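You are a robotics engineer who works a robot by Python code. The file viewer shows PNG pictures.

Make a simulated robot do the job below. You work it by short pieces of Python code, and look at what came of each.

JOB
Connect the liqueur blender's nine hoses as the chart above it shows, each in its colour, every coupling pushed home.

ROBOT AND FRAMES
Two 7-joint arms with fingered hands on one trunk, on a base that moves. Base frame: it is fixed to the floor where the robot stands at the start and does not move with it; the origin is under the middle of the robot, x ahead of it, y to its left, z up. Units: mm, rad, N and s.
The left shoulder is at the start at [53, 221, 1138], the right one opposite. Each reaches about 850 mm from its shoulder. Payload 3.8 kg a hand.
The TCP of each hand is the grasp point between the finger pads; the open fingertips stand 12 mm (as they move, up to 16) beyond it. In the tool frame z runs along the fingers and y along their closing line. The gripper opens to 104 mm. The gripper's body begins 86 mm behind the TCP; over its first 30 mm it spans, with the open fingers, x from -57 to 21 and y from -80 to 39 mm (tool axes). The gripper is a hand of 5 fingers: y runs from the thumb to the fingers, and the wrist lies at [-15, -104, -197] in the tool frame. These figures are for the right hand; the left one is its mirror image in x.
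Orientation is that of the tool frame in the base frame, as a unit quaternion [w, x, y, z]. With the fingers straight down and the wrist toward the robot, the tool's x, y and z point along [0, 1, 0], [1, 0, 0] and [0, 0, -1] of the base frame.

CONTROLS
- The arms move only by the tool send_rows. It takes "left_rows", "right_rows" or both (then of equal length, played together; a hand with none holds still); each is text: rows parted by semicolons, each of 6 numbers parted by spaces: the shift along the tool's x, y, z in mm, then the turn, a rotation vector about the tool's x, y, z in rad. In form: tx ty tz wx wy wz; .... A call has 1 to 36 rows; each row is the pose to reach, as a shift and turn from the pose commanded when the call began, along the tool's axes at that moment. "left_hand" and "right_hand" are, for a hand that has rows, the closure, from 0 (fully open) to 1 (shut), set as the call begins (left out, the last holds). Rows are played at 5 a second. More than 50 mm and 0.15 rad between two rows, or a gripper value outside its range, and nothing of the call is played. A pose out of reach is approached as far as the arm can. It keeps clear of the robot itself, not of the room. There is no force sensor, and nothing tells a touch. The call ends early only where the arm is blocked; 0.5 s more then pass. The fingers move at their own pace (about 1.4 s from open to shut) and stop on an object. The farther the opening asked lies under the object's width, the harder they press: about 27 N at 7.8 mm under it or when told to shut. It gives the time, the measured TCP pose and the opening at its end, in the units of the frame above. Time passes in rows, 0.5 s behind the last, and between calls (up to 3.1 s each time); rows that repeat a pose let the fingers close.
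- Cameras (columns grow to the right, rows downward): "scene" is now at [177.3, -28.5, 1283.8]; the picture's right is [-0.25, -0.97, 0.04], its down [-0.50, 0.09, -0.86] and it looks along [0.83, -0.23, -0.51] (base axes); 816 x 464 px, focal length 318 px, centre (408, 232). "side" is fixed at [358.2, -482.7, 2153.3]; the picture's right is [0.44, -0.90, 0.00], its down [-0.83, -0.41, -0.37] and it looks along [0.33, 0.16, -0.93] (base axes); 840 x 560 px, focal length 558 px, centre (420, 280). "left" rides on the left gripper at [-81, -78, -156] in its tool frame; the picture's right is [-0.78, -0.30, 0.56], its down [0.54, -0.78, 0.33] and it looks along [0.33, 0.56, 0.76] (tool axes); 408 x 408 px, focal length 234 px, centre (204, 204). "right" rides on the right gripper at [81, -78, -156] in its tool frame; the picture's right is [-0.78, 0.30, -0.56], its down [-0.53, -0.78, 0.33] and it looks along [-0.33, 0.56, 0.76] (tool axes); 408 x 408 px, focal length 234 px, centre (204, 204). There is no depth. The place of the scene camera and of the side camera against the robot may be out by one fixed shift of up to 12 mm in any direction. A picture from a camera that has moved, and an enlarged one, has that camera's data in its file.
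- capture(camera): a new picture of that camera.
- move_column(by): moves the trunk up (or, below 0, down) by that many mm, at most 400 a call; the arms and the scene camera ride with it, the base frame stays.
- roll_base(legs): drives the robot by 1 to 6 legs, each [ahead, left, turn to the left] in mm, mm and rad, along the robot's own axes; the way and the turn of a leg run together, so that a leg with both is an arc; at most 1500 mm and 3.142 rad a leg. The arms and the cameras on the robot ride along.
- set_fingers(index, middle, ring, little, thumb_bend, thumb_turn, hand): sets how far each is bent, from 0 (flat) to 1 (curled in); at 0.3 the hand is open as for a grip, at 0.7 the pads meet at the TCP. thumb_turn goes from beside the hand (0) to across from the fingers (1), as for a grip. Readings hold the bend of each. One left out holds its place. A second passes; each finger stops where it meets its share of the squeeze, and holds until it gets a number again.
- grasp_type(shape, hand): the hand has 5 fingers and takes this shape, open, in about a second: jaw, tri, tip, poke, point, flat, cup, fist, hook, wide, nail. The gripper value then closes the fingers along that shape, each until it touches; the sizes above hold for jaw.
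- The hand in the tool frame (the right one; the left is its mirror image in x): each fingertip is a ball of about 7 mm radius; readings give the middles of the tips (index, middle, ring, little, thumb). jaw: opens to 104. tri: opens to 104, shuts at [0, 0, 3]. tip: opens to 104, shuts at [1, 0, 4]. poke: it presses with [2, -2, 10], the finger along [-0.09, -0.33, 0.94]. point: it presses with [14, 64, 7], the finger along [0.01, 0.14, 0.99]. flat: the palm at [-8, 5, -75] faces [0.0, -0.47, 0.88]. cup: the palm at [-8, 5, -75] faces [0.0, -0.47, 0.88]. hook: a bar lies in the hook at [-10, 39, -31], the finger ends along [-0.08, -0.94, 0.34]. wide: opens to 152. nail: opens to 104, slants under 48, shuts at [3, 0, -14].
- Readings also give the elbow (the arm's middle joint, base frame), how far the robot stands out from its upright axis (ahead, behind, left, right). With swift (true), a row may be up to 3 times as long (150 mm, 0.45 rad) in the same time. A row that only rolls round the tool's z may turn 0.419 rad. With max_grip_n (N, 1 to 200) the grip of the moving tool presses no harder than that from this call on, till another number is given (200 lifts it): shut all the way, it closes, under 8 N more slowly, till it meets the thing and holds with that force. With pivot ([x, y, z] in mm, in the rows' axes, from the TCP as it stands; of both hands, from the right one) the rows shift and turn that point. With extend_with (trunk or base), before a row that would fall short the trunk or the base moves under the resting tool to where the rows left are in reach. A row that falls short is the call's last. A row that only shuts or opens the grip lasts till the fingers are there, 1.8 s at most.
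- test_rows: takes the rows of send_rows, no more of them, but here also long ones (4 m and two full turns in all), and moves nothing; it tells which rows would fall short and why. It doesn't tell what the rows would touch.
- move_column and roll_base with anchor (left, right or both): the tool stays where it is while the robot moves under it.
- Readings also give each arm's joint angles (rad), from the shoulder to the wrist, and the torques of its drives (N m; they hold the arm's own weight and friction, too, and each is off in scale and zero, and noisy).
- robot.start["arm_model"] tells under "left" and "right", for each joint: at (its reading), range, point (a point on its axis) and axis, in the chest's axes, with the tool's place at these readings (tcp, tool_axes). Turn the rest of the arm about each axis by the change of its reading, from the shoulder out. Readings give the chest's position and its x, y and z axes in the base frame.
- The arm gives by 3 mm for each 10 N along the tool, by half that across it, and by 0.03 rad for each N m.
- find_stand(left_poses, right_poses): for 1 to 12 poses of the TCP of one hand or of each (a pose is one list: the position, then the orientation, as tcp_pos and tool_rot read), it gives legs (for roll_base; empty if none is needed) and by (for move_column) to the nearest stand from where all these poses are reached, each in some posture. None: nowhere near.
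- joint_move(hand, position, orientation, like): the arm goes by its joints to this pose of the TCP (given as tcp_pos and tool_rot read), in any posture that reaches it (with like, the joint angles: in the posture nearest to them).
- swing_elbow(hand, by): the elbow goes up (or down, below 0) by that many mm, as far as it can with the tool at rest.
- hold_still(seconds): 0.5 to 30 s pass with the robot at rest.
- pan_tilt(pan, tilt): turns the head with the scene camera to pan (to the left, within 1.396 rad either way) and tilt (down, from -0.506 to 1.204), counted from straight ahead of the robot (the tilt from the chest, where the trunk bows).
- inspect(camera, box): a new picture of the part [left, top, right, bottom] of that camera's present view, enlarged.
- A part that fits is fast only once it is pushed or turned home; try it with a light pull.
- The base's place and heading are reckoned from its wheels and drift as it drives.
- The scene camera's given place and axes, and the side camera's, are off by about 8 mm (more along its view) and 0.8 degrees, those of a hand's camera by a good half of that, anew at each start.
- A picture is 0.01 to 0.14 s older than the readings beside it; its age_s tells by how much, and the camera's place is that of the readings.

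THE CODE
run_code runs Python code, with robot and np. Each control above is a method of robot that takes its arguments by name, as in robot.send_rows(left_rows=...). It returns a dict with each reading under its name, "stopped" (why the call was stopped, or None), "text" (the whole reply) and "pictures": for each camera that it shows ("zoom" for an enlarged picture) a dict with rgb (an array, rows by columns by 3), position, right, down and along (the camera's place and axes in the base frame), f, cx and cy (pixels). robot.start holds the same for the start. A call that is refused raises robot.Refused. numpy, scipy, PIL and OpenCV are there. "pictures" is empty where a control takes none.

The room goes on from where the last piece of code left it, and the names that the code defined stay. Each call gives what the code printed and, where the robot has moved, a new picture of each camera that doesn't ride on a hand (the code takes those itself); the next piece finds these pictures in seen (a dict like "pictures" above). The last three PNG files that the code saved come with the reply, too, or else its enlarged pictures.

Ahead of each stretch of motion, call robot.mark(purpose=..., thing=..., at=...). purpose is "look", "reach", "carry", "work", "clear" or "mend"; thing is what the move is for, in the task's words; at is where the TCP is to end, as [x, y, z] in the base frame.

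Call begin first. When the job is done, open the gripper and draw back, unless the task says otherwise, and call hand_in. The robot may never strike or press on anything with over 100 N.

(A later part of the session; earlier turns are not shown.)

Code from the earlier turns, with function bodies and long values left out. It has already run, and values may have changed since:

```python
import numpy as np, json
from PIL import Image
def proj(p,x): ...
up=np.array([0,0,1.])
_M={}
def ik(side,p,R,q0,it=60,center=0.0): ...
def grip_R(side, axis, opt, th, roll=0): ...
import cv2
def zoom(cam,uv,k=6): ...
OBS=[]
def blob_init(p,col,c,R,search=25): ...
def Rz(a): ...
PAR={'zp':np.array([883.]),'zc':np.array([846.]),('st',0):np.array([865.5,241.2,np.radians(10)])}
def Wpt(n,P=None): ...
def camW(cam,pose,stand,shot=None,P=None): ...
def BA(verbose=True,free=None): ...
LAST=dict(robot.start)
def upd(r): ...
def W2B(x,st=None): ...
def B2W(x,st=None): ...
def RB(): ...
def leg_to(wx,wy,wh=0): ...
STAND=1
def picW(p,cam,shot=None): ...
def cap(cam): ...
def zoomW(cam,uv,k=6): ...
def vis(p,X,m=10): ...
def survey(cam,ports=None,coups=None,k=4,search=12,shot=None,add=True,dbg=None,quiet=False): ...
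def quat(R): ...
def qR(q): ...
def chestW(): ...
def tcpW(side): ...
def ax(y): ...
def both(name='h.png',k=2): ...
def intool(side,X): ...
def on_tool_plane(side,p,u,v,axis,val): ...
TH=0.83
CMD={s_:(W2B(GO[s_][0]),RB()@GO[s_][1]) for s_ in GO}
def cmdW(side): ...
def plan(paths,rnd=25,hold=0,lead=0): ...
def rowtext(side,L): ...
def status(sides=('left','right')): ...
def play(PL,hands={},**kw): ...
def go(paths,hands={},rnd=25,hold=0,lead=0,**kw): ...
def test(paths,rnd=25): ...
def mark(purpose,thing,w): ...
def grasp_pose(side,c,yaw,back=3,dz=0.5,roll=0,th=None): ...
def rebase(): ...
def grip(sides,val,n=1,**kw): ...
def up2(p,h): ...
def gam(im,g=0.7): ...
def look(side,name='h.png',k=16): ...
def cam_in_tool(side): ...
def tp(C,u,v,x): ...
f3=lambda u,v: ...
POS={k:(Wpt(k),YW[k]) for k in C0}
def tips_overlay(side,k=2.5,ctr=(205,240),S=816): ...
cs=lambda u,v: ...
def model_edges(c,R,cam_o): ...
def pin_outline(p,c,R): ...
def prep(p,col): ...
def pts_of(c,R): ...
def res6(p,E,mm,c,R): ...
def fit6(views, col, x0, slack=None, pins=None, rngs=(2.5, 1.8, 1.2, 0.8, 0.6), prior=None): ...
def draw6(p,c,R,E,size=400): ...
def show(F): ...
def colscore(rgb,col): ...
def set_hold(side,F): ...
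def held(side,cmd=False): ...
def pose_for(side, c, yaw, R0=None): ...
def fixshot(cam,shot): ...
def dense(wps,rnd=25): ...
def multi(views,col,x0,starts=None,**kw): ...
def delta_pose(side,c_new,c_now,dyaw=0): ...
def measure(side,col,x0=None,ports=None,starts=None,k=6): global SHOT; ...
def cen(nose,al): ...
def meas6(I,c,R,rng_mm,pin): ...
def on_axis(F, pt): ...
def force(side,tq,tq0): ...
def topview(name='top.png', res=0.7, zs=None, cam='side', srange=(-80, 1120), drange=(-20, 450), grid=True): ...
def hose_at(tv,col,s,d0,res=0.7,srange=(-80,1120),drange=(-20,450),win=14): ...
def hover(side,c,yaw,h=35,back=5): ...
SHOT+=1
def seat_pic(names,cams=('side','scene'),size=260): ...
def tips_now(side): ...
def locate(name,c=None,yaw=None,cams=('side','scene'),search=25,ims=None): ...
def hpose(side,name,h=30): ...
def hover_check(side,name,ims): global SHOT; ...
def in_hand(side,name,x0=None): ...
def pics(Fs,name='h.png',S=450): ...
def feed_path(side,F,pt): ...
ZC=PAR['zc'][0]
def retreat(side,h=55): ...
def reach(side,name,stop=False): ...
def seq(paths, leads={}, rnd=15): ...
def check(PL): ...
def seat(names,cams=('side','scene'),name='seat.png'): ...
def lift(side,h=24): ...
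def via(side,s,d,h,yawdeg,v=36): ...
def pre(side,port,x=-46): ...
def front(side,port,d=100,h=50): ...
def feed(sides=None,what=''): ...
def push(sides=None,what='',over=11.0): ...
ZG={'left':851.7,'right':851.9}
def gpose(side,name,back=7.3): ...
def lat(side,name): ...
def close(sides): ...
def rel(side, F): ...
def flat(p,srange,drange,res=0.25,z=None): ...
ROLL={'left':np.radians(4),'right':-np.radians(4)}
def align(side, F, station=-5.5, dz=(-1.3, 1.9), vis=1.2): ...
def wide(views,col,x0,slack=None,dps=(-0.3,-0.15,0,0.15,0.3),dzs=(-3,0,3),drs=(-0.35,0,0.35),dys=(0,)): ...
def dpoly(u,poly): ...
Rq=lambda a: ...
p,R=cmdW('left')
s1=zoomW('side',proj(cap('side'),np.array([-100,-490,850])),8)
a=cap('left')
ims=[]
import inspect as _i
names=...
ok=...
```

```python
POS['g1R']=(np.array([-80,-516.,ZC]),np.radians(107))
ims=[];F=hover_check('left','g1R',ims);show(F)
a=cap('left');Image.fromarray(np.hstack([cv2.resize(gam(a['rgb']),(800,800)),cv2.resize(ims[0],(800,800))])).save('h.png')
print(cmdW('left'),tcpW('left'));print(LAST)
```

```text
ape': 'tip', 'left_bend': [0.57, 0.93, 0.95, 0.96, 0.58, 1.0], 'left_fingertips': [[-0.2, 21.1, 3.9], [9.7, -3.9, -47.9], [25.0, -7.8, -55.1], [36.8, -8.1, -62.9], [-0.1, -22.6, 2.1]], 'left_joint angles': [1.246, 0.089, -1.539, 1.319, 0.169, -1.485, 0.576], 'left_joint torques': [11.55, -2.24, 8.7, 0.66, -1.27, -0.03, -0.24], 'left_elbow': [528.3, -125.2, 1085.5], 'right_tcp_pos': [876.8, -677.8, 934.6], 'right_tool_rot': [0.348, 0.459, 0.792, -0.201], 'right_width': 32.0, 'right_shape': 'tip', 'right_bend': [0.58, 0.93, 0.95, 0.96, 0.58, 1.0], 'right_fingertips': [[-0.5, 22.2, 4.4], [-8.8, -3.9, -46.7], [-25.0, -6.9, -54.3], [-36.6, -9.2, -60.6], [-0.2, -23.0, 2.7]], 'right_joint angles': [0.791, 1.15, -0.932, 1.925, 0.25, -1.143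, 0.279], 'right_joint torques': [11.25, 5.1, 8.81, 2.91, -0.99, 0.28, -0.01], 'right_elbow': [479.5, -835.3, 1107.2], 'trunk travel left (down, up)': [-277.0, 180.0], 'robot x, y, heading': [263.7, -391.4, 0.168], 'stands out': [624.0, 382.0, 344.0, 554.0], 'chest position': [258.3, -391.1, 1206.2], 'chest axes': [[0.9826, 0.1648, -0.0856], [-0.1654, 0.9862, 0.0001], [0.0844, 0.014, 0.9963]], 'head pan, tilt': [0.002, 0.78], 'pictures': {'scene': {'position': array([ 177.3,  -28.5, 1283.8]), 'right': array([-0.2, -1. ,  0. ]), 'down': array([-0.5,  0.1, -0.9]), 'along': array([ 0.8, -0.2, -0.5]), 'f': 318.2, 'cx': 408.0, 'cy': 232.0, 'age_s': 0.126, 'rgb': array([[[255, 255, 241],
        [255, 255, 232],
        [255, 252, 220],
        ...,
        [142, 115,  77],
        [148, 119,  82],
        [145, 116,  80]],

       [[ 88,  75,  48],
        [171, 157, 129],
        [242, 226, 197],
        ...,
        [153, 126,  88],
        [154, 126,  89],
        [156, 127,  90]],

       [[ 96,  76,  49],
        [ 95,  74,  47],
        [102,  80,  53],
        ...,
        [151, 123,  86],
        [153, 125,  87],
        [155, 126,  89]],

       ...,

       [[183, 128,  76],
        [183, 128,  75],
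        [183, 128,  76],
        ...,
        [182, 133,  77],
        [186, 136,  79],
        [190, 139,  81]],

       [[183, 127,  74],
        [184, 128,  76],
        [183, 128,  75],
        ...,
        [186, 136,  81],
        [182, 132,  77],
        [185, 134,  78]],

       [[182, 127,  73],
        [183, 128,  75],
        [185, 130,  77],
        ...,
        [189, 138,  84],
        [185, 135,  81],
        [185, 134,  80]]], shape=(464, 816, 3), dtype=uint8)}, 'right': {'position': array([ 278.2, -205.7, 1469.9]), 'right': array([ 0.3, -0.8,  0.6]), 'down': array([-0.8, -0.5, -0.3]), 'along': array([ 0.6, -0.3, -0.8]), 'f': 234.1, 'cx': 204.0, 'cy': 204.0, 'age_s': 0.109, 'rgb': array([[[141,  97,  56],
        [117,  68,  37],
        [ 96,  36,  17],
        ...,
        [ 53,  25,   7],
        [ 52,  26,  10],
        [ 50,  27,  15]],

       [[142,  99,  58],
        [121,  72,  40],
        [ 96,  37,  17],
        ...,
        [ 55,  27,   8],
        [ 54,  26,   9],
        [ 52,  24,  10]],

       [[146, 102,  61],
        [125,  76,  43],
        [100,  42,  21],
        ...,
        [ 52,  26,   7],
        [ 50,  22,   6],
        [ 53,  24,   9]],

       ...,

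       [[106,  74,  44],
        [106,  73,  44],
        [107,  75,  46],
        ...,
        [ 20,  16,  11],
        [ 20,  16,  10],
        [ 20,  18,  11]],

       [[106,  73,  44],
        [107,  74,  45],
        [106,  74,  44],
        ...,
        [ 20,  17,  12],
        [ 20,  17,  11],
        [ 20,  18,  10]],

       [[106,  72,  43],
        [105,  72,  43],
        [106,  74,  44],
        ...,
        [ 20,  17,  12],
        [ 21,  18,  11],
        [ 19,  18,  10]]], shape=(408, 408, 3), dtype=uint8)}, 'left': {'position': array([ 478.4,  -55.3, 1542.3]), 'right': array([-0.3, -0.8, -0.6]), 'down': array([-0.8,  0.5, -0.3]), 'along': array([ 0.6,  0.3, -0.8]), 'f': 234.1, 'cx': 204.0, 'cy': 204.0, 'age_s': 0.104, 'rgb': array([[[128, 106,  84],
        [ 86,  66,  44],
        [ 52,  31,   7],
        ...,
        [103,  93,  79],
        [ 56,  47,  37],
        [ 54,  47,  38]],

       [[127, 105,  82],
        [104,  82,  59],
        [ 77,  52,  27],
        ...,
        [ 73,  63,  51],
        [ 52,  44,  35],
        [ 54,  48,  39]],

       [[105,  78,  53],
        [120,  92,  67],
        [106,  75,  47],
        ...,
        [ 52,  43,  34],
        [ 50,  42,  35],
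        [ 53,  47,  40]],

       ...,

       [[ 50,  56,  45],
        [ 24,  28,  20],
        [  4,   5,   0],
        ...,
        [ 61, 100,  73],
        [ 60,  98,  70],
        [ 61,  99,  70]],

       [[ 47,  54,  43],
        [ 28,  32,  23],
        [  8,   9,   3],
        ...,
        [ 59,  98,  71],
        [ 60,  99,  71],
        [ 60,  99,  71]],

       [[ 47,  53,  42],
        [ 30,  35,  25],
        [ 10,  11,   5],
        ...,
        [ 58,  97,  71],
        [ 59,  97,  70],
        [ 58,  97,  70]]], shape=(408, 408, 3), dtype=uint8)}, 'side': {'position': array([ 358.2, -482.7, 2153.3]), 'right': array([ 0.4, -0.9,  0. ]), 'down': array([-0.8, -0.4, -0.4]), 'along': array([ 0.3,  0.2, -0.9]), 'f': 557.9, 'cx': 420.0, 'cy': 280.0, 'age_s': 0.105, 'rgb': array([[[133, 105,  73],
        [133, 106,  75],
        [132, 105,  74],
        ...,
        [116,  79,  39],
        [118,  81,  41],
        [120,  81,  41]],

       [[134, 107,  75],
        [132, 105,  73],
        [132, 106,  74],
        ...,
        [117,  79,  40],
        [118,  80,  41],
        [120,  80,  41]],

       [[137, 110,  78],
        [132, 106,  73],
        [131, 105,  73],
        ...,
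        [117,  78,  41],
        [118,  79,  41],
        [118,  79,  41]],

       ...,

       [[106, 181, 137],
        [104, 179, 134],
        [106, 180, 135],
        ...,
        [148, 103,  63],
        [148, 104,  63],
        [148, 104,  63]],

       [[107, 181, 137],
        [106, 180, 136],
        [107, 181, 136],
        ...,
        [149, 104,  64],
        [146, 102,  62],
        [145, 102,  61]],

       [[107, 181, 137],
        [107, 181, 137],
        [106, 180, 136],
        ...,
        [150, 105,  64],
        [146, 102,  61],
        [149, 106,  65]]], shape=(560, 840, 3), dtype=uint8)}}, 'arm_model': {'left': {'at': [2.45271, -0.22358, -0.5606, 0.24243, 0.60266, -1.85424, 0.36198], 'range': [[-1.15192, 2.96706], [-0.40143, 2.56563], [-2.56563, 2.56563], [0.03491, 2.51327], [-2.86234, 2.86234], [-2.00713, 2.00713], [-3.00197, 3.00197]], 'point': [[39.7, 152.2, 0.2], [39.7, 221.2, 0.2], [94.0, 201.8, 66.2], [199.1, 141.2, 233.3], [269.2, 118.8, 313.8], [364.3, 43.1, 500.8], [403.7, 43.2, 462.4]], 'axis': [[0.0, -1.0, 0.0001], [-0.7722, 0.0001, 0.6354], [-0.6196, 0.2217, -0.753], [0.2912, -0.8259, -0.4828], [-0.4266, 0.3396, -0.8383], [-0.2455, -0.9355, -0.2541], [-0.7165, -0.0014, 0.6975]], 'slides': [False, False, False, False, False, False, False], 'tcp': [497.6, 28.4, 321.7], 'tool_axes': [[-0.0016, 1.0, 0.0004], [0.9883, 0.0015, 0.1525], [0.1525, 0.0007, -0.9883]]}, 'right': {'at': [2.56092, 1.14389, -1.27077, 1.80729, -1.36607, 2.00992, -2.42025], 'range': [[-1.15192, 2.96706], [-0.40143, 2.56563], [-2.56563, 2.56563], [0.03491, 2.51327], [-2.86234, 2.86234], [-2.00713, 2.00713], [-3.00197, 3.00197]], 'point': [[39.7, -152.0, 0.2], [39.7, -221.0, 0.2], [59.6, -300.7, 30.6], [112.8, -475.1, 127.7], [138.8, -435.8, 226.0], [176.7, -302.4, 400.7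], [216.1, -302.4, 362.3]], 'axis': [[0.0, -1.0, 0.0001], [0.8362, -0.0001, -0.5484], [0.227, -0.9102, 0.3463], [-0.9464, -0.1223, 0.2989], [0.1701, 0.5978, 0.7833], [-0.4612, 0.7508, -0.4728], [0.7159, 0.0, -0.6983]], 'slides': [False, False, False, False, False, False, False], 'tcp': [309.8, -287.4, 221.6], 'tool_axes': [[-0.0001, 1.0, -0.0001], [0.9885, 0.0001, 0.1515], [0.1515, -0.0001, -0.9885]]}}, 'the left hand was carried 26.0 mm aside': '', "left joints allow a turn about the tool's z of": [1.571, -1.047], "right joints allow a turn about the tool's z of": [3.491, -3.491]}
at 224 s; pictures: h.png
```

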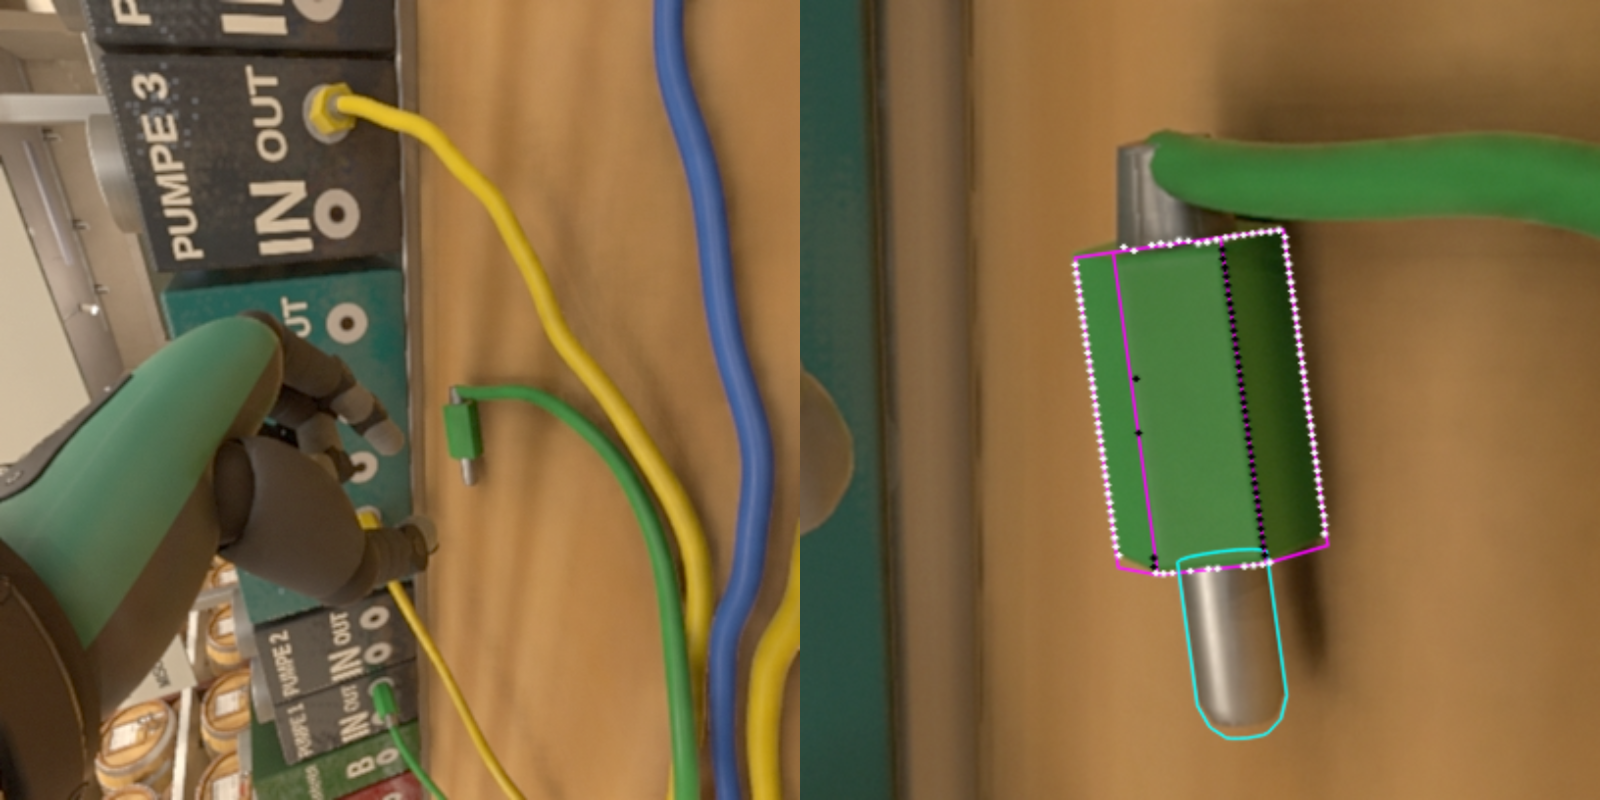

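```python
show(F)
z=picW(zoom('left',proj(cap('left'),F['c']),6),'left',SHOT)
F2=multi([z],'g',F['x'],pins=[True],starts=[(0,0,0),(0.08,0,0),(-0.08,0,0),(0,0.1,0),(0,-0.1,0),(0,0,0.3),(0,0,-0.3)],prior=np.array([4,4,1.0,.2,.2,.3]));show(F2)
sc=cap('scene');zs=zoomW('scene',proj(sc,F['c']),8);sd=cap('side');zd=zoomW('side',proj(sd,F['c']),10)
Image.fromarray(np.hstack([cv2.resize(F2['ims'][0],(560,560)),gam(cv2.resize(zs['rgb'][:,176:640],(560,560))),gam(zd['rgb'][:,140:700])])).save('h.png')
print(cmdW('left')[0],tcpW('left')[0])
```

```text
c [ -74.4 -517.9  848.3] ypr [118.    2.6  -0.6] sd [0.5 0.4 0.3] [0.5 0.3 0.3] shift [] good [132]
c [ -73.  -517.1  847.7] ypr [116.7   2.   -1.3] sd [0.5 0.3 0.2] [0.5 0.2 0.3] shift [] good [174]
[-115. -525.  896.] [-114.6 -525.4  895.8]
at 224 s; pictures: h.png
```

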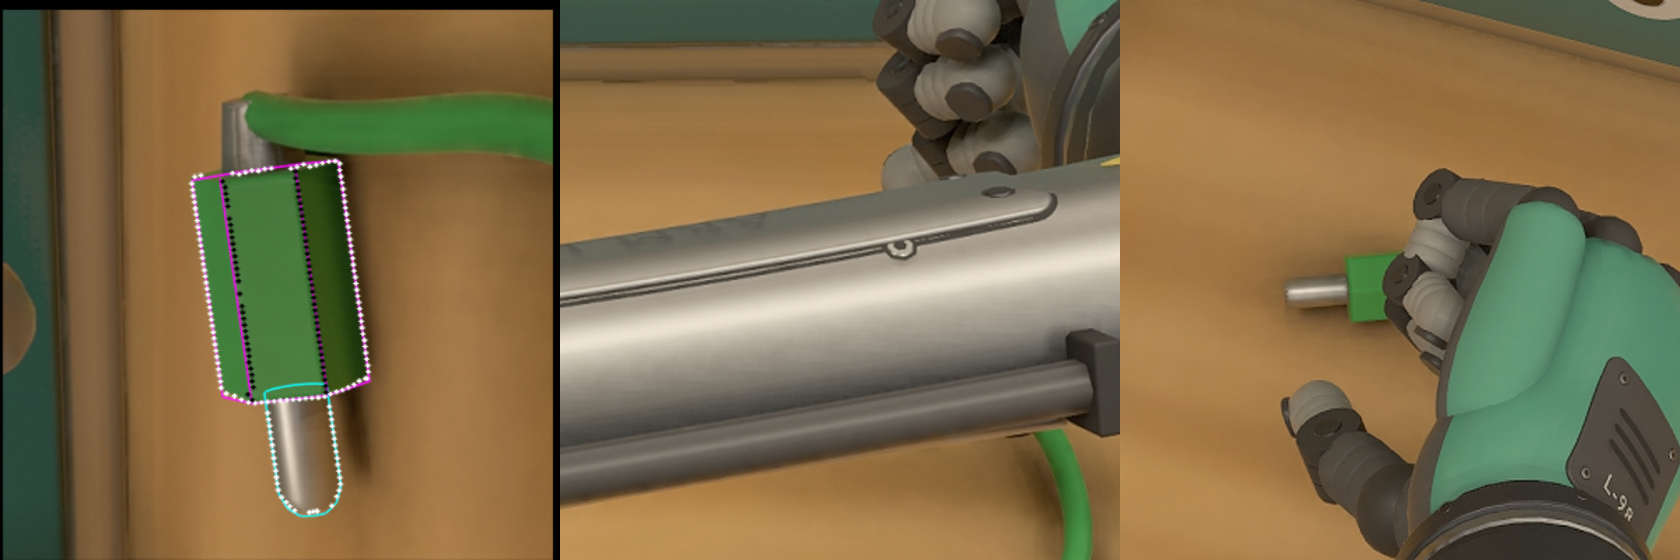

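```python
ROLL={'left':np.radians(2.5),'right':-np.radians(2.5)};ZG={'left':850.3,'right':850.0}
def close(sides,n=7):
    r=play({s:[cmdW(s)]*n for s in sides},{s:1.0 for s in sides},max_grip_n=7)
    for s in sides: print(s,LAST[s+'_fingertips'][0],LAST[s+'_fingertips'][4])
F3=multi([z],'g',np.r_[F2['c'][:2],ZC,F2['x'][3],0,0],pins=[True],starts=[(0,0,0)],prior=np.array([4,4,0.3,.2,.02,.05]));show(F3)
POS['g1R']=(np.r_[F3['c'][:2],ZC],F3['x'][3])
def gpose2(side,name,hyaw=None,station=-5):
    c,yaw=POS[name];hyaw=yaw if hyaw is None else hyaw;R=grip_R(side,ax(hyaw),'B',TH,ROLL[side]);p=c+station*ax(yaw)-R@np.array([0,-0.5,3.2]);p[2]=ZG[side];return p,R
g=gpose2('left','g1R',np.radians(104),-4.5);print(g[0])
PL=plan({'left':[(g[0]+up*28+[-3,0,0],g[1],30),(*g,9)]},rnd=12)
check(PL)
```

```text
c [ -74.5 -518.5  848.5] ypr [114.7   1.1  -0.7] sd [0.3 0.2 0.2] [0.5 0.2 0.3] shift [] good [169]
[ -71.5 -524.7  850.3]
12 rows: left hand would fall short: row 6, 7, 8, 9, 10, 11, 12 (row 6: joint 2 at its end (1 is at the shoulder); short by 4.0 mm and 0.052 rad; the last pose is in reach with the trunk moved by -200.0 mm; with extend_with the robot looks for a place from which the rows are in reach)
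at 224 s; pictures: scene, side
```

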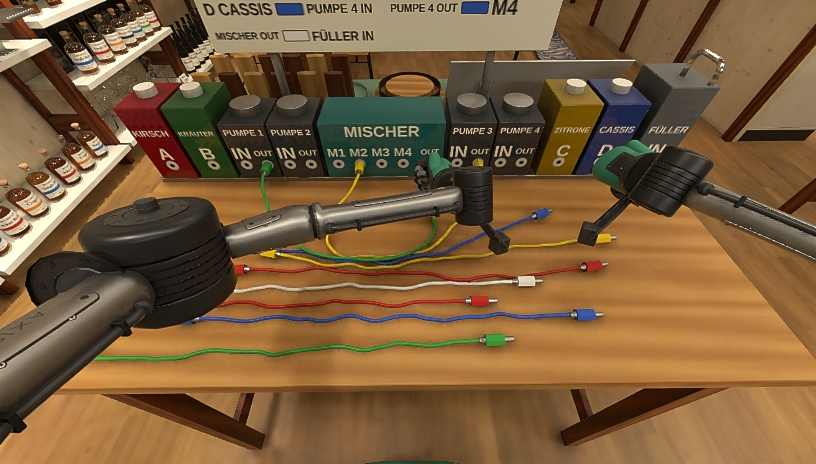

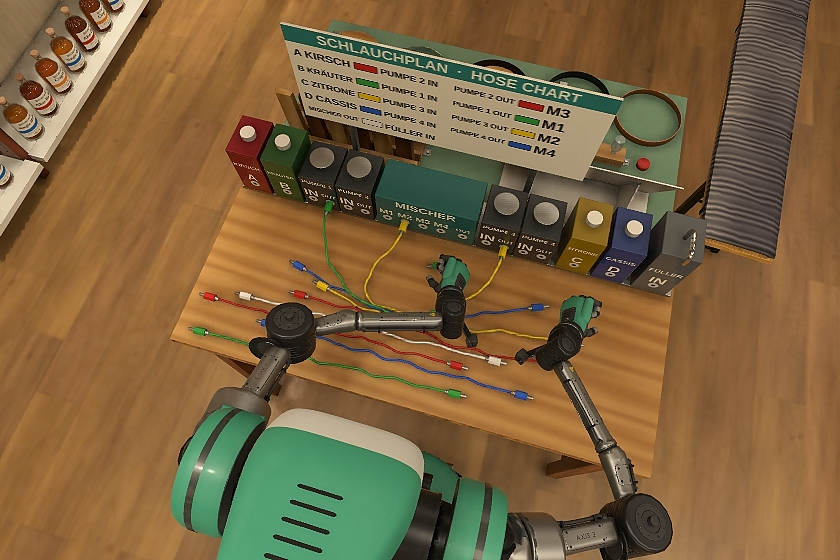

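```python
print(LAST['left_joint angles'],LAST['right_joint angles'],chestW())
```

```text
[1.246, 0.089, -1.539, 1.319, 0.169, -1.485, 0.576] [0.791, 1.15, -0.932, 1.925, 0.25, -1.143, 0.279] (array([-709.5, -513.1, 1206.2]), array([[ 1. ,  0. ,  0.1],
       [-0. ,  1. , -0. ],
       [-0.1,  0. ,  1. ]]))
at 224 s; pictures: none, as the robot has not moved
```

```python
Q0={'left':np.array([1.1,0.6,-1.2,1.6,0.2,-1.3,0.4]),'right':np.array(LAST['right_joint angles'])}
def reachable(side,p,R,sb,db=709.5,dz=0):
    c,Rc=chestW();c=np.array([-db,-sb,c[2]+dz]);best=None
    for q0 in (Q0[side],np.array(LAST[side+'_joint angles'])):
        q,e=ik(side,Rc.T@(p-c),Rc.T@R,q0,it=70,center=0.1);m=_M[side];mg=np.minimum(q-m['lo'],m['hi']-q)
        if e<3e-3 and (best is None or mg.min()>best[0]): best=(mg.min(),int(mg.argmin())+1,q)
    return best
def gp(side,s,d,yawd,z=850.3): R=grip_R(side,ax(np.radians(yawd)),'B',TH,ROLL[side]);return np.array([-d,-s,z])-7*ax(np.radians(yawd)),R
def ip(side,port): return gp(side,-Wpt(port)[1],6,0,892)
T={'g1R':('left',gp('left',518,74.5,104)),'M1':('left',ip('left','M1')),
'b1L':('left',gp('left',175,172,72)),'b1R':('right',gp('right',785,117,-65)),'M4l':('left',ip('left','M4')),'4Or':('right',ip('right','4O')),
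'y2L':('left',gp('left',252,208,80)),'y2R':('right',gp('right',884,184,-88)),'3Il':('left',ip('left','3I')),'Cr':('right',ip('right','C')),
'r1L':('left',gp('left',208,247,90)),'r1R':('right',gp('right',840,247,-90)),'2Ol':('left',ip('left','2O')),'M3r':('right',ip('right','M3')),
'wL':('left',gp('left',81,287,90)),'wR':('right',gp('right',713,278,-90)),'MOl':('left',ip('left','MO')),'Fr':('right',ip('right','F')),
'r2L':('left',gp('left',-4,314,90)),'r2R':('right',gp('right',628,314,-90)),'Al':('left',ip('left','A')),'2Ir':('right',ip('right','2I')),
'b2L':('left',gp('left',159,340,90)),'b2R':('right',gp('right',791,340,-90)),'4Il':('left',ip('left','4I')),'Dr':('right',ip('right','D')),
'g2L':('left',gp('left',9,403,90)),'g2R':('right',gp('right',640,380,-90)),'Bl':('left',ip('left','B')),'1Ir':('right',ip('right','1I'))}
SB=[280,330,380,430,480,515,560,600,640,680,720,760]
print('     ',*['%7d'%s for s in SB])
for n,(sd_,(p,R)) in T.items():
    L=[reachable(sd_,p,R,sb) for sb in SB];print('%-5s'%n,*['   -   ' if b is None else '%4.2f(%d)'%b[:2] for b in L])
```

```text
280     330     380     430     480     515     560     600     640     680     720     760
g1R      -       -       -       -       -       -       -       -       -    0.32(2) 0.46(6) 0.46(6)
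M1    0.52(2) 0.68(2) 0.81(2) 0.93(3) 1.03(2) 1.05(5) 0.96(5) 0.89(5) 0.84(5) 0.78(7) 0.67(7) 0.53(7)
b1L   0.36(6) 0.41(6) 0.48(6) 0.58(6) 0.63(4) 0.63(4) 0.65(4) 0.68(4) 0.73(4) 0.80(4) 0.88(4) 0.98(4)
b1R   1.01(4) 0.92(4) 0.85(4) 0.82(4) 0.81(4) 0.80(6) 0.73(6) 0.67(6) 0.62(6) 0.59(6) 0.56(6) 0.47(2)
M4l      -    0.09(2) 0.37(2) 0.55(2) 0.70(2) 0.79(2) 0.90(2) 0.99(2) 1.06(2) 1.00(5) 0.93(5) 0.87(5)
4Or      -       -    0.59(7) 0.74(7) 0.88(5) 0.91(5) 0.98(5) 1.06(5) 1.03(2) 0.95(2) 0.86(2) 0.76(2)
y2L   0.16(6) 0.17(6) 0.21(6) 0.26(6) 0.34(6) 0.41(6) 0.50(6) 0.56(4) 0.57(4) 0.59(4) 0.64(4) 0.70(4)
y2R   1.03(4) 0.92(4) 0.83(4) 0.74(6) 0.62(6) 0.54(6) 0.45(6) 0.37(6) 0.31(6) 0.26(6) 0.22(6) 0.20(6)
3Il      -       -       -       -    0.30(2) 0.44(2) 0.59(2) 0.71(2) 0.81(2) 0.91(2) 0.99(2) 1.06(2)
Cr       -       -       -    0.35(4) 0.65(7) 0.75(7) 0.88(5) 0.92(5) 0.97(5) 1.05(5) 1.03(2) 0.95(2)
r1L      -    0.02(6) 0.06(6) 0.13(6) 0.22(6) 0.30(6) 0.40(6) 0.51(4) 0.53(4) 0.56(4) 0.62(4) 0.69(4)
r1R   0.71(4) 0.62(4) 0.56(4) 0.52(4) 0.41(6) 0.33(6) 0.24(6) 0.17(6) 0.12(6) 0.09(6) 0.07(6) 0.05(6)
2Ol   0.70(2) 0.83(2) 0.95(3) 1.05(2) 1.00(5) 0.94(5) 0.87(5) 0.83(5) 0.72(7) 0.60(7) 0.36(4)    -   
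M3r   1.03(5) 1.03(2) 0.94(2) 0.82(2) 0.69(2) 0.59(2) 0.44(2) 0.27(2)    -       -       -       -   
wL       -    0.10(6) 0.22(6) 0.35(6) 0.38(4) 0.40(4) 0.44(4) 0.50(4) 0.58(4) 0.67(4) 0.77(4) 0.89(4)
wR    0.43(4) 0.40(4) 0.31(6) 0.20(6) 0.11(6) 0.07(6) 0.06(6) 0.08(6) 0.08(6) 0.06(6) 0.04(6)    -   
MOl      -       -       -    0.35(2) 0.53(2) 0.64(2) 0.76(2) 0.86(2) 0.95(3) 1.03(2) 1.03(5) 0.96(5)
Fr       -       -       -       -       -       -       -       -    0.51(4) 0.66(7) 0.78(7) 0.88(5)
r2L   0.14(6) 0.27(6) 0.29(4) 0.32(4) 0.37(4) 0.42(4) 0.51(4) 0.60(4) 0.71(4) 0.83(4) 0.91(2) 0.95(2)
r2R   0.29(4) 0.18(6) 0.09(6) 0.06(6) 0.11(6) 0.14(6) 0.13(6) 0.11(6) 0.07(6) 0.03(6)    -       -   
Al    0.84(5) 0.74(7) 0.60(7)    -       -       -       -       -       -       -       -       -   
2Ir   0.69(2) 0.54(2) 0.36(2) 0.06(2)    -       -       -       -       -       -       -       -   
b2L   0.12(6) 0.05(6)    -    0.07(6) 0.20(6) 0.21(4) 0.22(4) 0.25(4) 0.29(4) 0.36(4) 0.43(4) 0.53(4)
b2R   0.34(4) 0.27(4) 0.23(4) 0.21(4) 0.19(6) 0.11(6) 0.05(6) 0.10(6) 0.16(6) 0.18(6) 0.17(6) 0.14(6)
4Il      -       -       -       -       -       -    0.22(2) 0.40(2) 0.54(2) 0.66(2) 0.77(2) 0.87(2)
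Dr       -       -       -       -       -    0.26(4) 0.62(7) 0.74(7) 0.85(7) 0.91(5) 0.96(5) 1.03(5)
g2L      -    0.06(4) 0.05(4) 0.07(4) 0.13(4) 0.18(4) 0.27(4) 0.37(4) 0.47(4) 0.60(4) 0.69(2) 0.72(2)
g2R   0.11(4) 0.13(4) 0.05(6) 0.14(6) 0.23(6) 0.24(6) 0.22(6) 0.18(6) 0.13(2) 0.05(2)    -       -   
Bl    0.97(5) 0.89(5) 0.83(5) 0.71(7) 0.56(7) 0.16(4)    -       -       -       -       -       -   
1Ir   0.38(2) 0.11(2)    -       -       -       -       -       -       -       -       -       -
at 224 s; pictures: none, as the robot has not moved
```

```python
def restand(sides=('left','right')):
    global STAND,SHOT
    STAND+=1;PAR['st',STAND]=PAR['st',STAND-1].copy()
    for s in sides: CMD[s]=(np.array(LAST[s+'_tcp_pos'],float),qR(LAST[s+'_tool_rot']))
    n0=len(OBS);SHOT+=1;g=survey('scene',coups=[],search=14)
    BA(verbose=0,free=lambda k:k==('st',STAND));print('stand',PAR['st',STAND]*[1,1,57.3],'before',PAR['st',STAND-1]*[1,1,57.3])
leg=leg_to(-707,-690);print(leg)
mark('reach','green hose coupling',g[0])
r=upd(robot.roll_base(legs=[leg],anchor='both'));print(r['text'][:1500])
```

```text
[-2.6864532107164107, -175.69557684795484, 0.0009031667999031823]
clock: 227.9
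left_tcp_pos: [847.8, -296.7, 894.7]
left_tool_rot: [-0.236, 0.742, 0.536, 0.326]
left_width: 31.0
left_shape: tip
left_bend: [0.57, 0.93, 0.95, 0.96, 0.58, 1.0]
left_fingertips: [[-0.2, 21.1, 3.9], [9.7, -3.9, -47.9], [25.0, -7.8, -55.1], [36.8, -8.1, -62.9], [-0.1, -22.6, 2.1]]
left_joint angles: [1.239, 0.63, -1.531, 1.71, 0.187, -1.339, 0.543]
left_joint torques: [11.35, 0.31, 9.59, 1.01, -1.3, -0.06, -0.13]
left_elbow: [493.5, -150.5, 1098.3]
right_tcp_pos: [877.3, -673.6, 934.5]
right_tool_rot: [0.348, 0.46, 0.792, -0.202]
right_width: 32.0
right_shape: tip
right_bend: [0.58, 0.93, 0.95, 0.96, 0.58, 1.0]
right_fingertips: [[-0.5, 22.2, 4.4], [-8.8, -3.9, -46.7], [-25.0, -6.9, -54.3], [-36.6, -9.2, -60.6], [-0.2, -23.0, 2.7]]
right_joint angles: [0.916, 0.691, -1.079, 1.892, 0.051, -1.538, 0.321]
right_joint torques: [14.21, 1.45, 7.89, 4.38, -1.11, 0.32, -0.03]
right_elbow: [572.8, -900.4, 1048.9]
trunk travel left (down, up): [-277.0, 179.0]
robot x, y, heading: [289.0, -556.3, 0.163]
stands out: [628.0, 383.0, 435.0, 461.0]
chest position: [285.2, -556.7, 1206.7]
chest axes: [[0.983, 0.1622, -0.086], [-0.1628, 0.9867, -0.0001], [0.0848, 0.0141, 0.9963]]
head pan, tilt: [0.002, 0.78]
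at 228 s; pictures: scene, side
```

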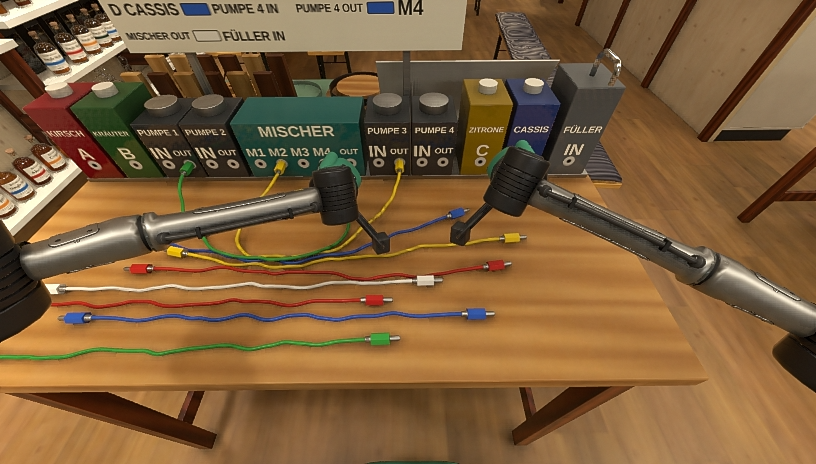

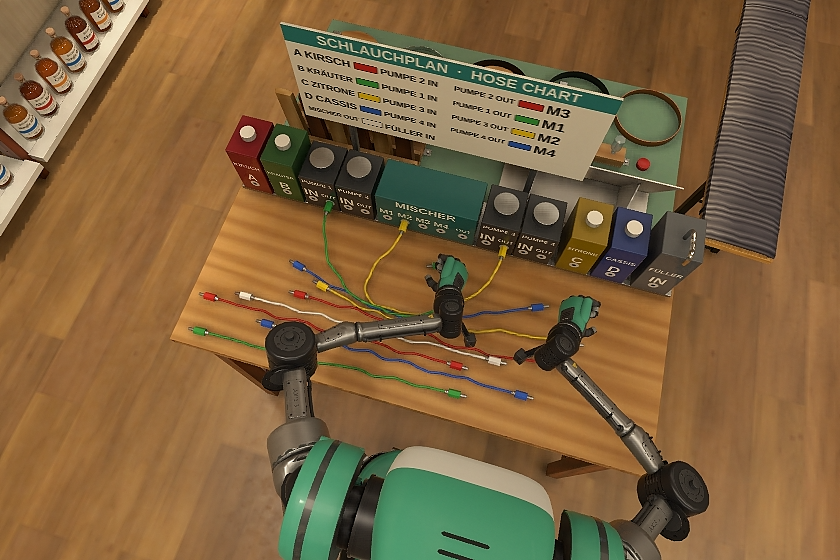

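```python
old={s:CMD[s] for s in CMD}
restand()
for s in('left','right'): print(s,'old cmd',old[s][0],'read',CMD[s][0],tcpW(s)[0])
print('robot W',B2W(np.r_[LAST['robot x, y, heading'][:2],0]))
for s in('left','right'):
    SHOT+=1;g_=survey(s,coups=[],search=8)
BA(verbose=1,free=lambda k:k==('st',STAND) or (k[0]=='sh' and k[1][1]>=SHOT-2))
ims=[];F=hover_check('left','g1R',ims);show(F)
```

```text
scene {'A': [4.2, -2.9], 'B': [3.2, -2.7], '1I': [2.6, -2.6], '2I': [1.8, -2.4], '2O': [1.4, -2.3], 'M1': [1.0, -2.2], 'M3': [0.3, -2.0], '3I': [-0.5, -1.6], '4I': [-0.8, -1.4], '4O': [-0.9, -1.3], 'C': [-1.1, -1.2], 'F': [-1.2, -0.6]}
stand [875.4 235.3   9.5] before [871.5 234.    9.7]
left old cmd [ 846.3 -302.9  896. ] read [ 847.8 -296.7  894.7] [-115.  -520.1  894.7]
right old cmd [ 874.9 -678.4  935. ] read [ 877.3 -673.6  934.5] [-148.2 -896.7  934.5]
robot W [-709.  -683.9    0. ]
left {'B': [-0.3, 1.0], '2I': [0.1, 0.8], '2O': [0.3, 0.7], 'MO': [0.8, 0.3], '3I': [0.9, 0.3]}
right {'4O': [0.1, -1.7], 'C': [0.1, -1.7], 'D': [0.1, -1.8], 'F': [0.1, -1.8]}
('left', 21) 1 5 rms mm 0.03 max 0.04 3I [ 0.2  0.1 -0.1 -0.5  0.7 -0.5]
('left', 22) 1 5 rms mm 0.05 max 0.08 F [-0.1 -0.3  0.3 -0.5  0.2 -0.2]
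('left', 23) 1 4 rms mm 0.13 max 0.20 F [ 0.1  0.4  0.1 -0.6  0.6  0.4]
('right', 24) 1 3 rms mm 0.17 max 0.26 B [-0.4  0.  -1.   2.3 -0.6  0.1]
('left', 25) 1 5 rms mm 0.09 max 0.15 B [-0.   0.5  0.2 -1.8 -0.9  0.8]
('scene', 26) 2 12 rms mm 0.06 max 0.09 A [ 0.2  0.1 -0.2 -0.1  0.2  0.2]
('left', 27) 2 5 rms mm 0.07 max 0.10 B [-0.1  0.4  0.4 -0.1 -1.   0.9]
('right', 28) 2 4 rms mm 0.07 max 0.08 D [-0.5  0.   0.3 -0.2 -3.6 -1.4]
('st', 2) [875.4 234.9   9.5] [0.7 0.3 0. ]
g1R hand camera [ -74.1 -517.7  848.2] 117.3 [138] shift [ 0.3  0.8 -0.7] ['B', '2I', '2O', 'MO', '3I']
c [ -74.1 -517.7  848.2] ypr [117.3   2.4  -0.7] sd [0.5 0.3 0.3] [0.5 0.3 0.3] shift [] good [138]
at 228 s; pictures: 578_zoom.png, 579_zoom.png, 581_zoom.png
```

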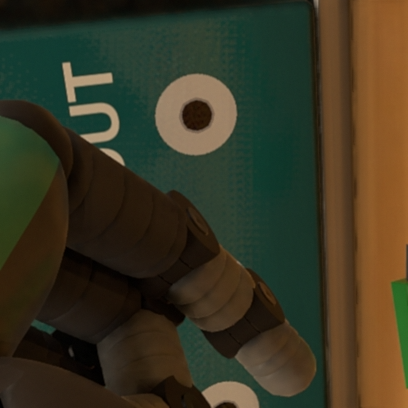

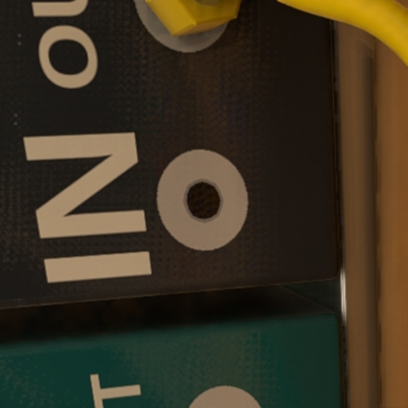

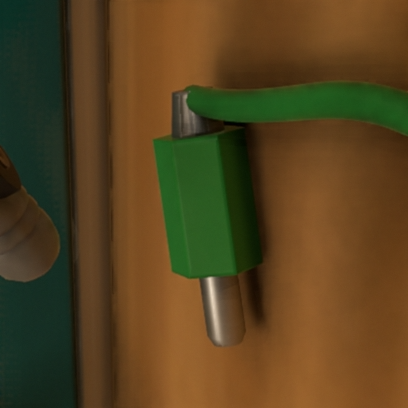

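```python
POS['g1R']=(np.array([-74.7,-518.2,ZC]),np.radians(115.5))
g=gpose2('left','g1R',np.radians(104),-4.5)
PL=plan({'left':[(g[0]+up*28+[-3,0,0],g[1],30),(g[0]+up*1,g[1],9)]},rnd=12)
if check(PL):
    mark('reach','green hose coupling',g[0]);play(PL)
    F=in_hand('left','g1R');rel('left',F);z,im=tips_overlay('left',3.5)
    sd=zoomW('side',proj(cap('side'),tcpW('left')[0]),6)
    Image.fromarray(np.hstack([im,gam(cv2.resize(sd['rgb'][:,140:700],(816,816)))])).save('h.png')
```

```text
12 rows: every row is in reach
rows 12 clock 230.6
left W [ -72.4 -523.2  851.2] err [-0.8  1.2 -0.1] mrad [2.9 0.1 1.3] w 30.9 q [1.25, -0.09, -1.4, 0.51, 0.22, -1.5, 0.72] elb [-407. -521. 1096.]
c [ -75.7 -517.7  848. ] ypr [111.4  -0.2   0.5] sd [0.1 0.6 0.2] [0.3 0.2 0.5] shift [] good [111]
   in tool [ 1.7 -1.8  6.7]
left index [ -6.3 -22.3  -0.5] thumb [-2.  21.1  2.6] roll vs line -4
at 231 s; pictures: scene, side, h.png
```

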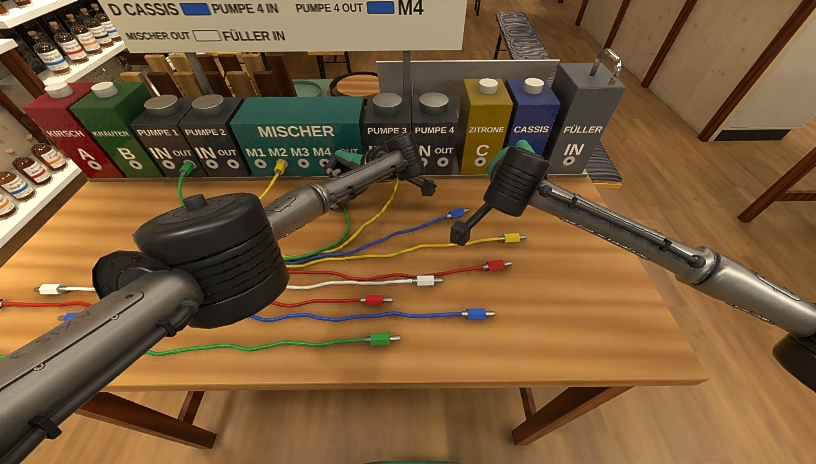

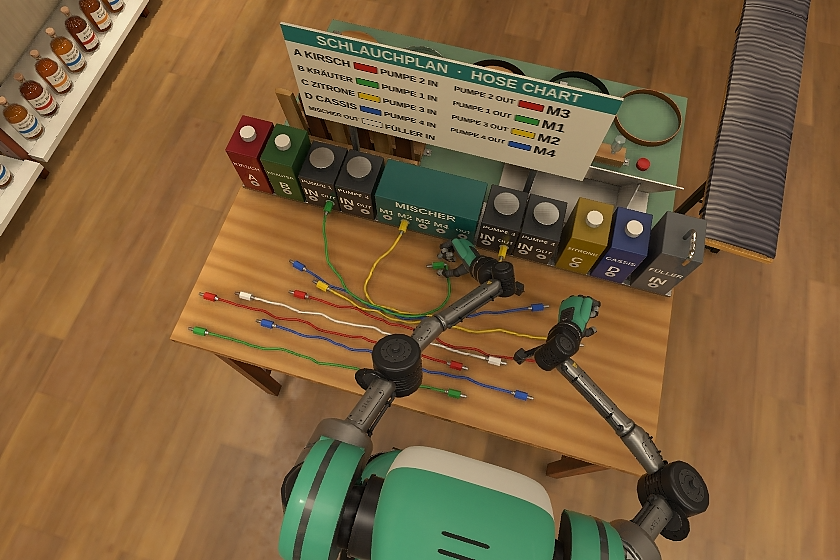

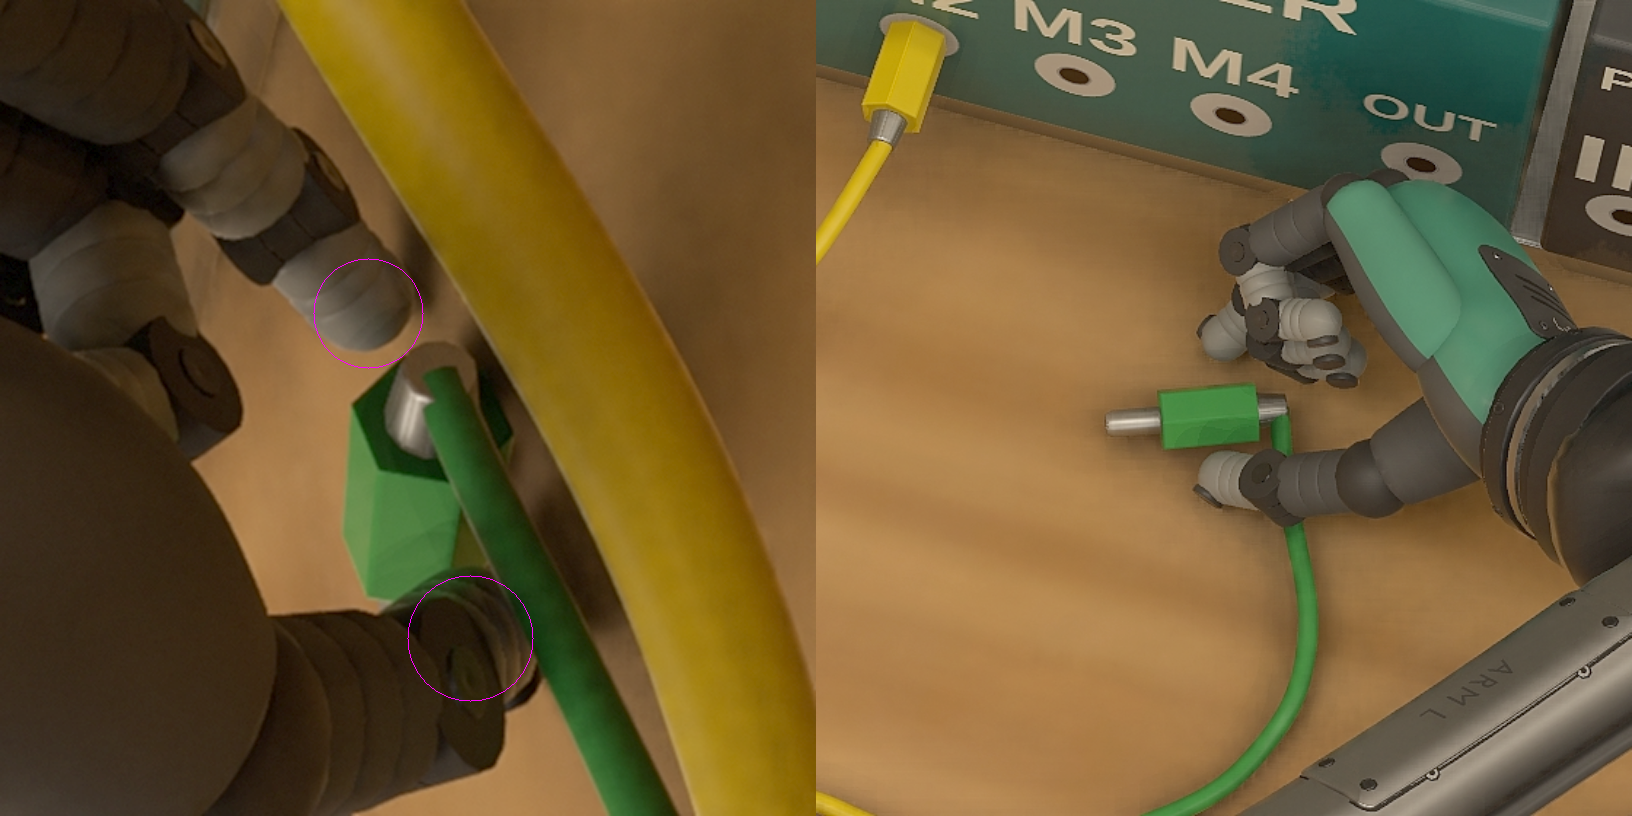

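```python
p,R=cmdW('left');p=p-up*1.1
play({'left':[(p,R)]*7},{'left':1.0},max_grip_n=7);print(LAST['left_fingertips'][0],LAST['left_fingertips'][4])
F=in_hand('left','g1R',F['x']);rel('left',F);z,im=tips_overlay('left',3.5)
sd=zoomW('side',proj(cap('side'),tcpW('left')[0]),9)
Image.fromarray(np.hstack([cv2.resize(F['ims'][0],(700,700)),gam(cv2.resize(sd['rgb'][:,140:700],(700,700)))])).save('h.png')
```

```text
rows 7 clock 232.4
left W [ -71.6 -524.7  851. ] err [ 0.  -0.3  0.8] mrad [ 2.4 -3.1  1.2] w 15.8 q [1.25, -0.09, -1.4, 0.51, 0.22, -1.5, 0.73] elb [-408. -520. 1095.]
[-0.7, 13.3, 5.0] [-0.1, -14.9, 2.5]
c [ -72.9 -521.4  850.3] ypr [102.7  -0.4  -8.5] sd [0.2 0.8 0.2] [0.5 0.2 0.7] shift [] good [72]
   in tool [ 1.8 -0.5  3. ]
left index [  0.1 -13.6  -3.7] thumb [-2.  14.4 -0.5] roll vs line -15
at 232 s; pictures: scene, side, h.png
```

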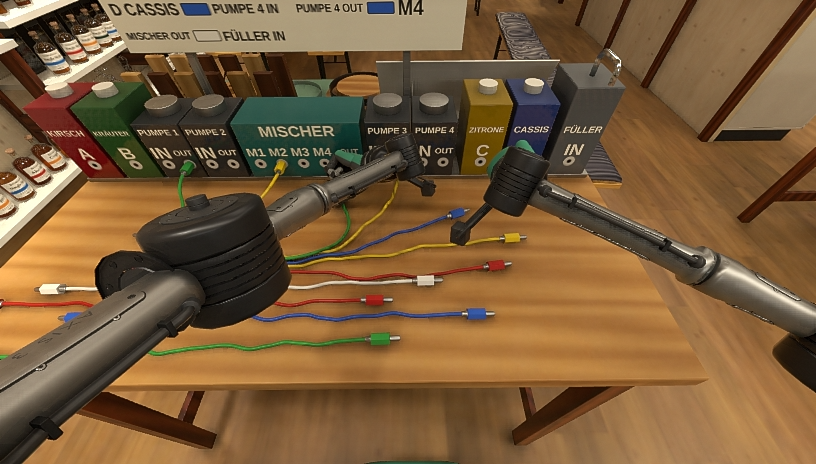

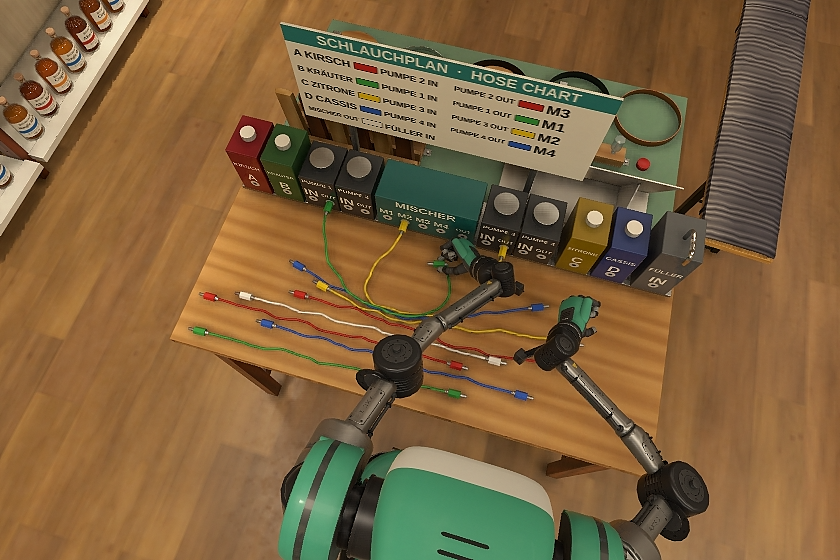

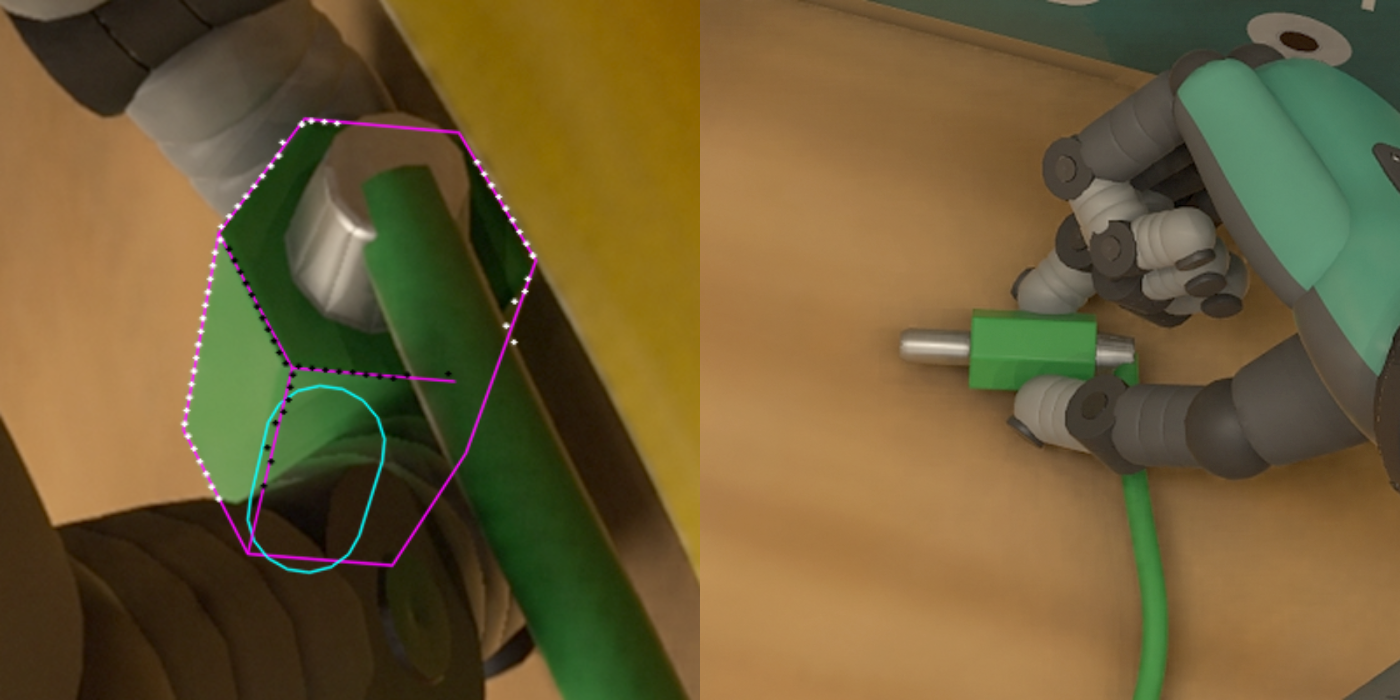

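```python
F=in_hand('left','g1R',F['x']);rel('left',F)
p,R=cmdW('left');w=[(p+[-2,0,8],R,6),(p+[-14,4,26],Rz(-0.12)@R,14)]
mark('carry','green hose coupling',pre('left','M1')[0]);go({'left':w},rnd=5);print(LAST['left_fingertips'][0],LAST['left_fingertips'][4])
F=in_hand('left','g1R',held('left'));rel('left',F)
sd=zoomW('side',proj(cap('side'),tcpW('left')[0]),9)
Image.fromarray(np.hstack([cv2.resize(F['ims'][0],(700,700)),gam(cv2.resize(sd['rgb'][:,140:700],(700,700)))])).save('h.png')
```

```text
c [ -73.  -521.9  850.4] ypr [102.7  -0.4  -8.3] sd [0.2 0.7 0.2] [0.5 0.2 0.6] shift [] good [75]
   in tool [ 1.6 -0.7  2.6]
left index [  0.6 -13.9  -3.8] thumb [-1.5 14.2 -0.6] roll vs line -15
rows 5 clock 233.8
left W [ -85.5 -520.   876.7] err [0.1 0.4 0.5] mrad [-1.2  0.2  2.3] w 14.4 q [1.25, 0.16, -1.44, 0.99, 0.26, -1.63, 0.71] elb [-401. -445. 1092.]
[-0.7, 13.8, 4.2] [0.4, -16.5, 3.1]
c [ -86.8 -514.3  873.7] ypr [97.2 -2.4 -7.4] sd [0.3 0.8 0.2] [0.5 0.2 0.5] shift [] good [77]
   in tool [ 1.7 -0.4  6.4]
left index [ -3.2 -14.1  -1.1] thumb [-3.4 16.1  1.8] roll vs line -13
at 234 s; pictures: scene, side, h.png
```

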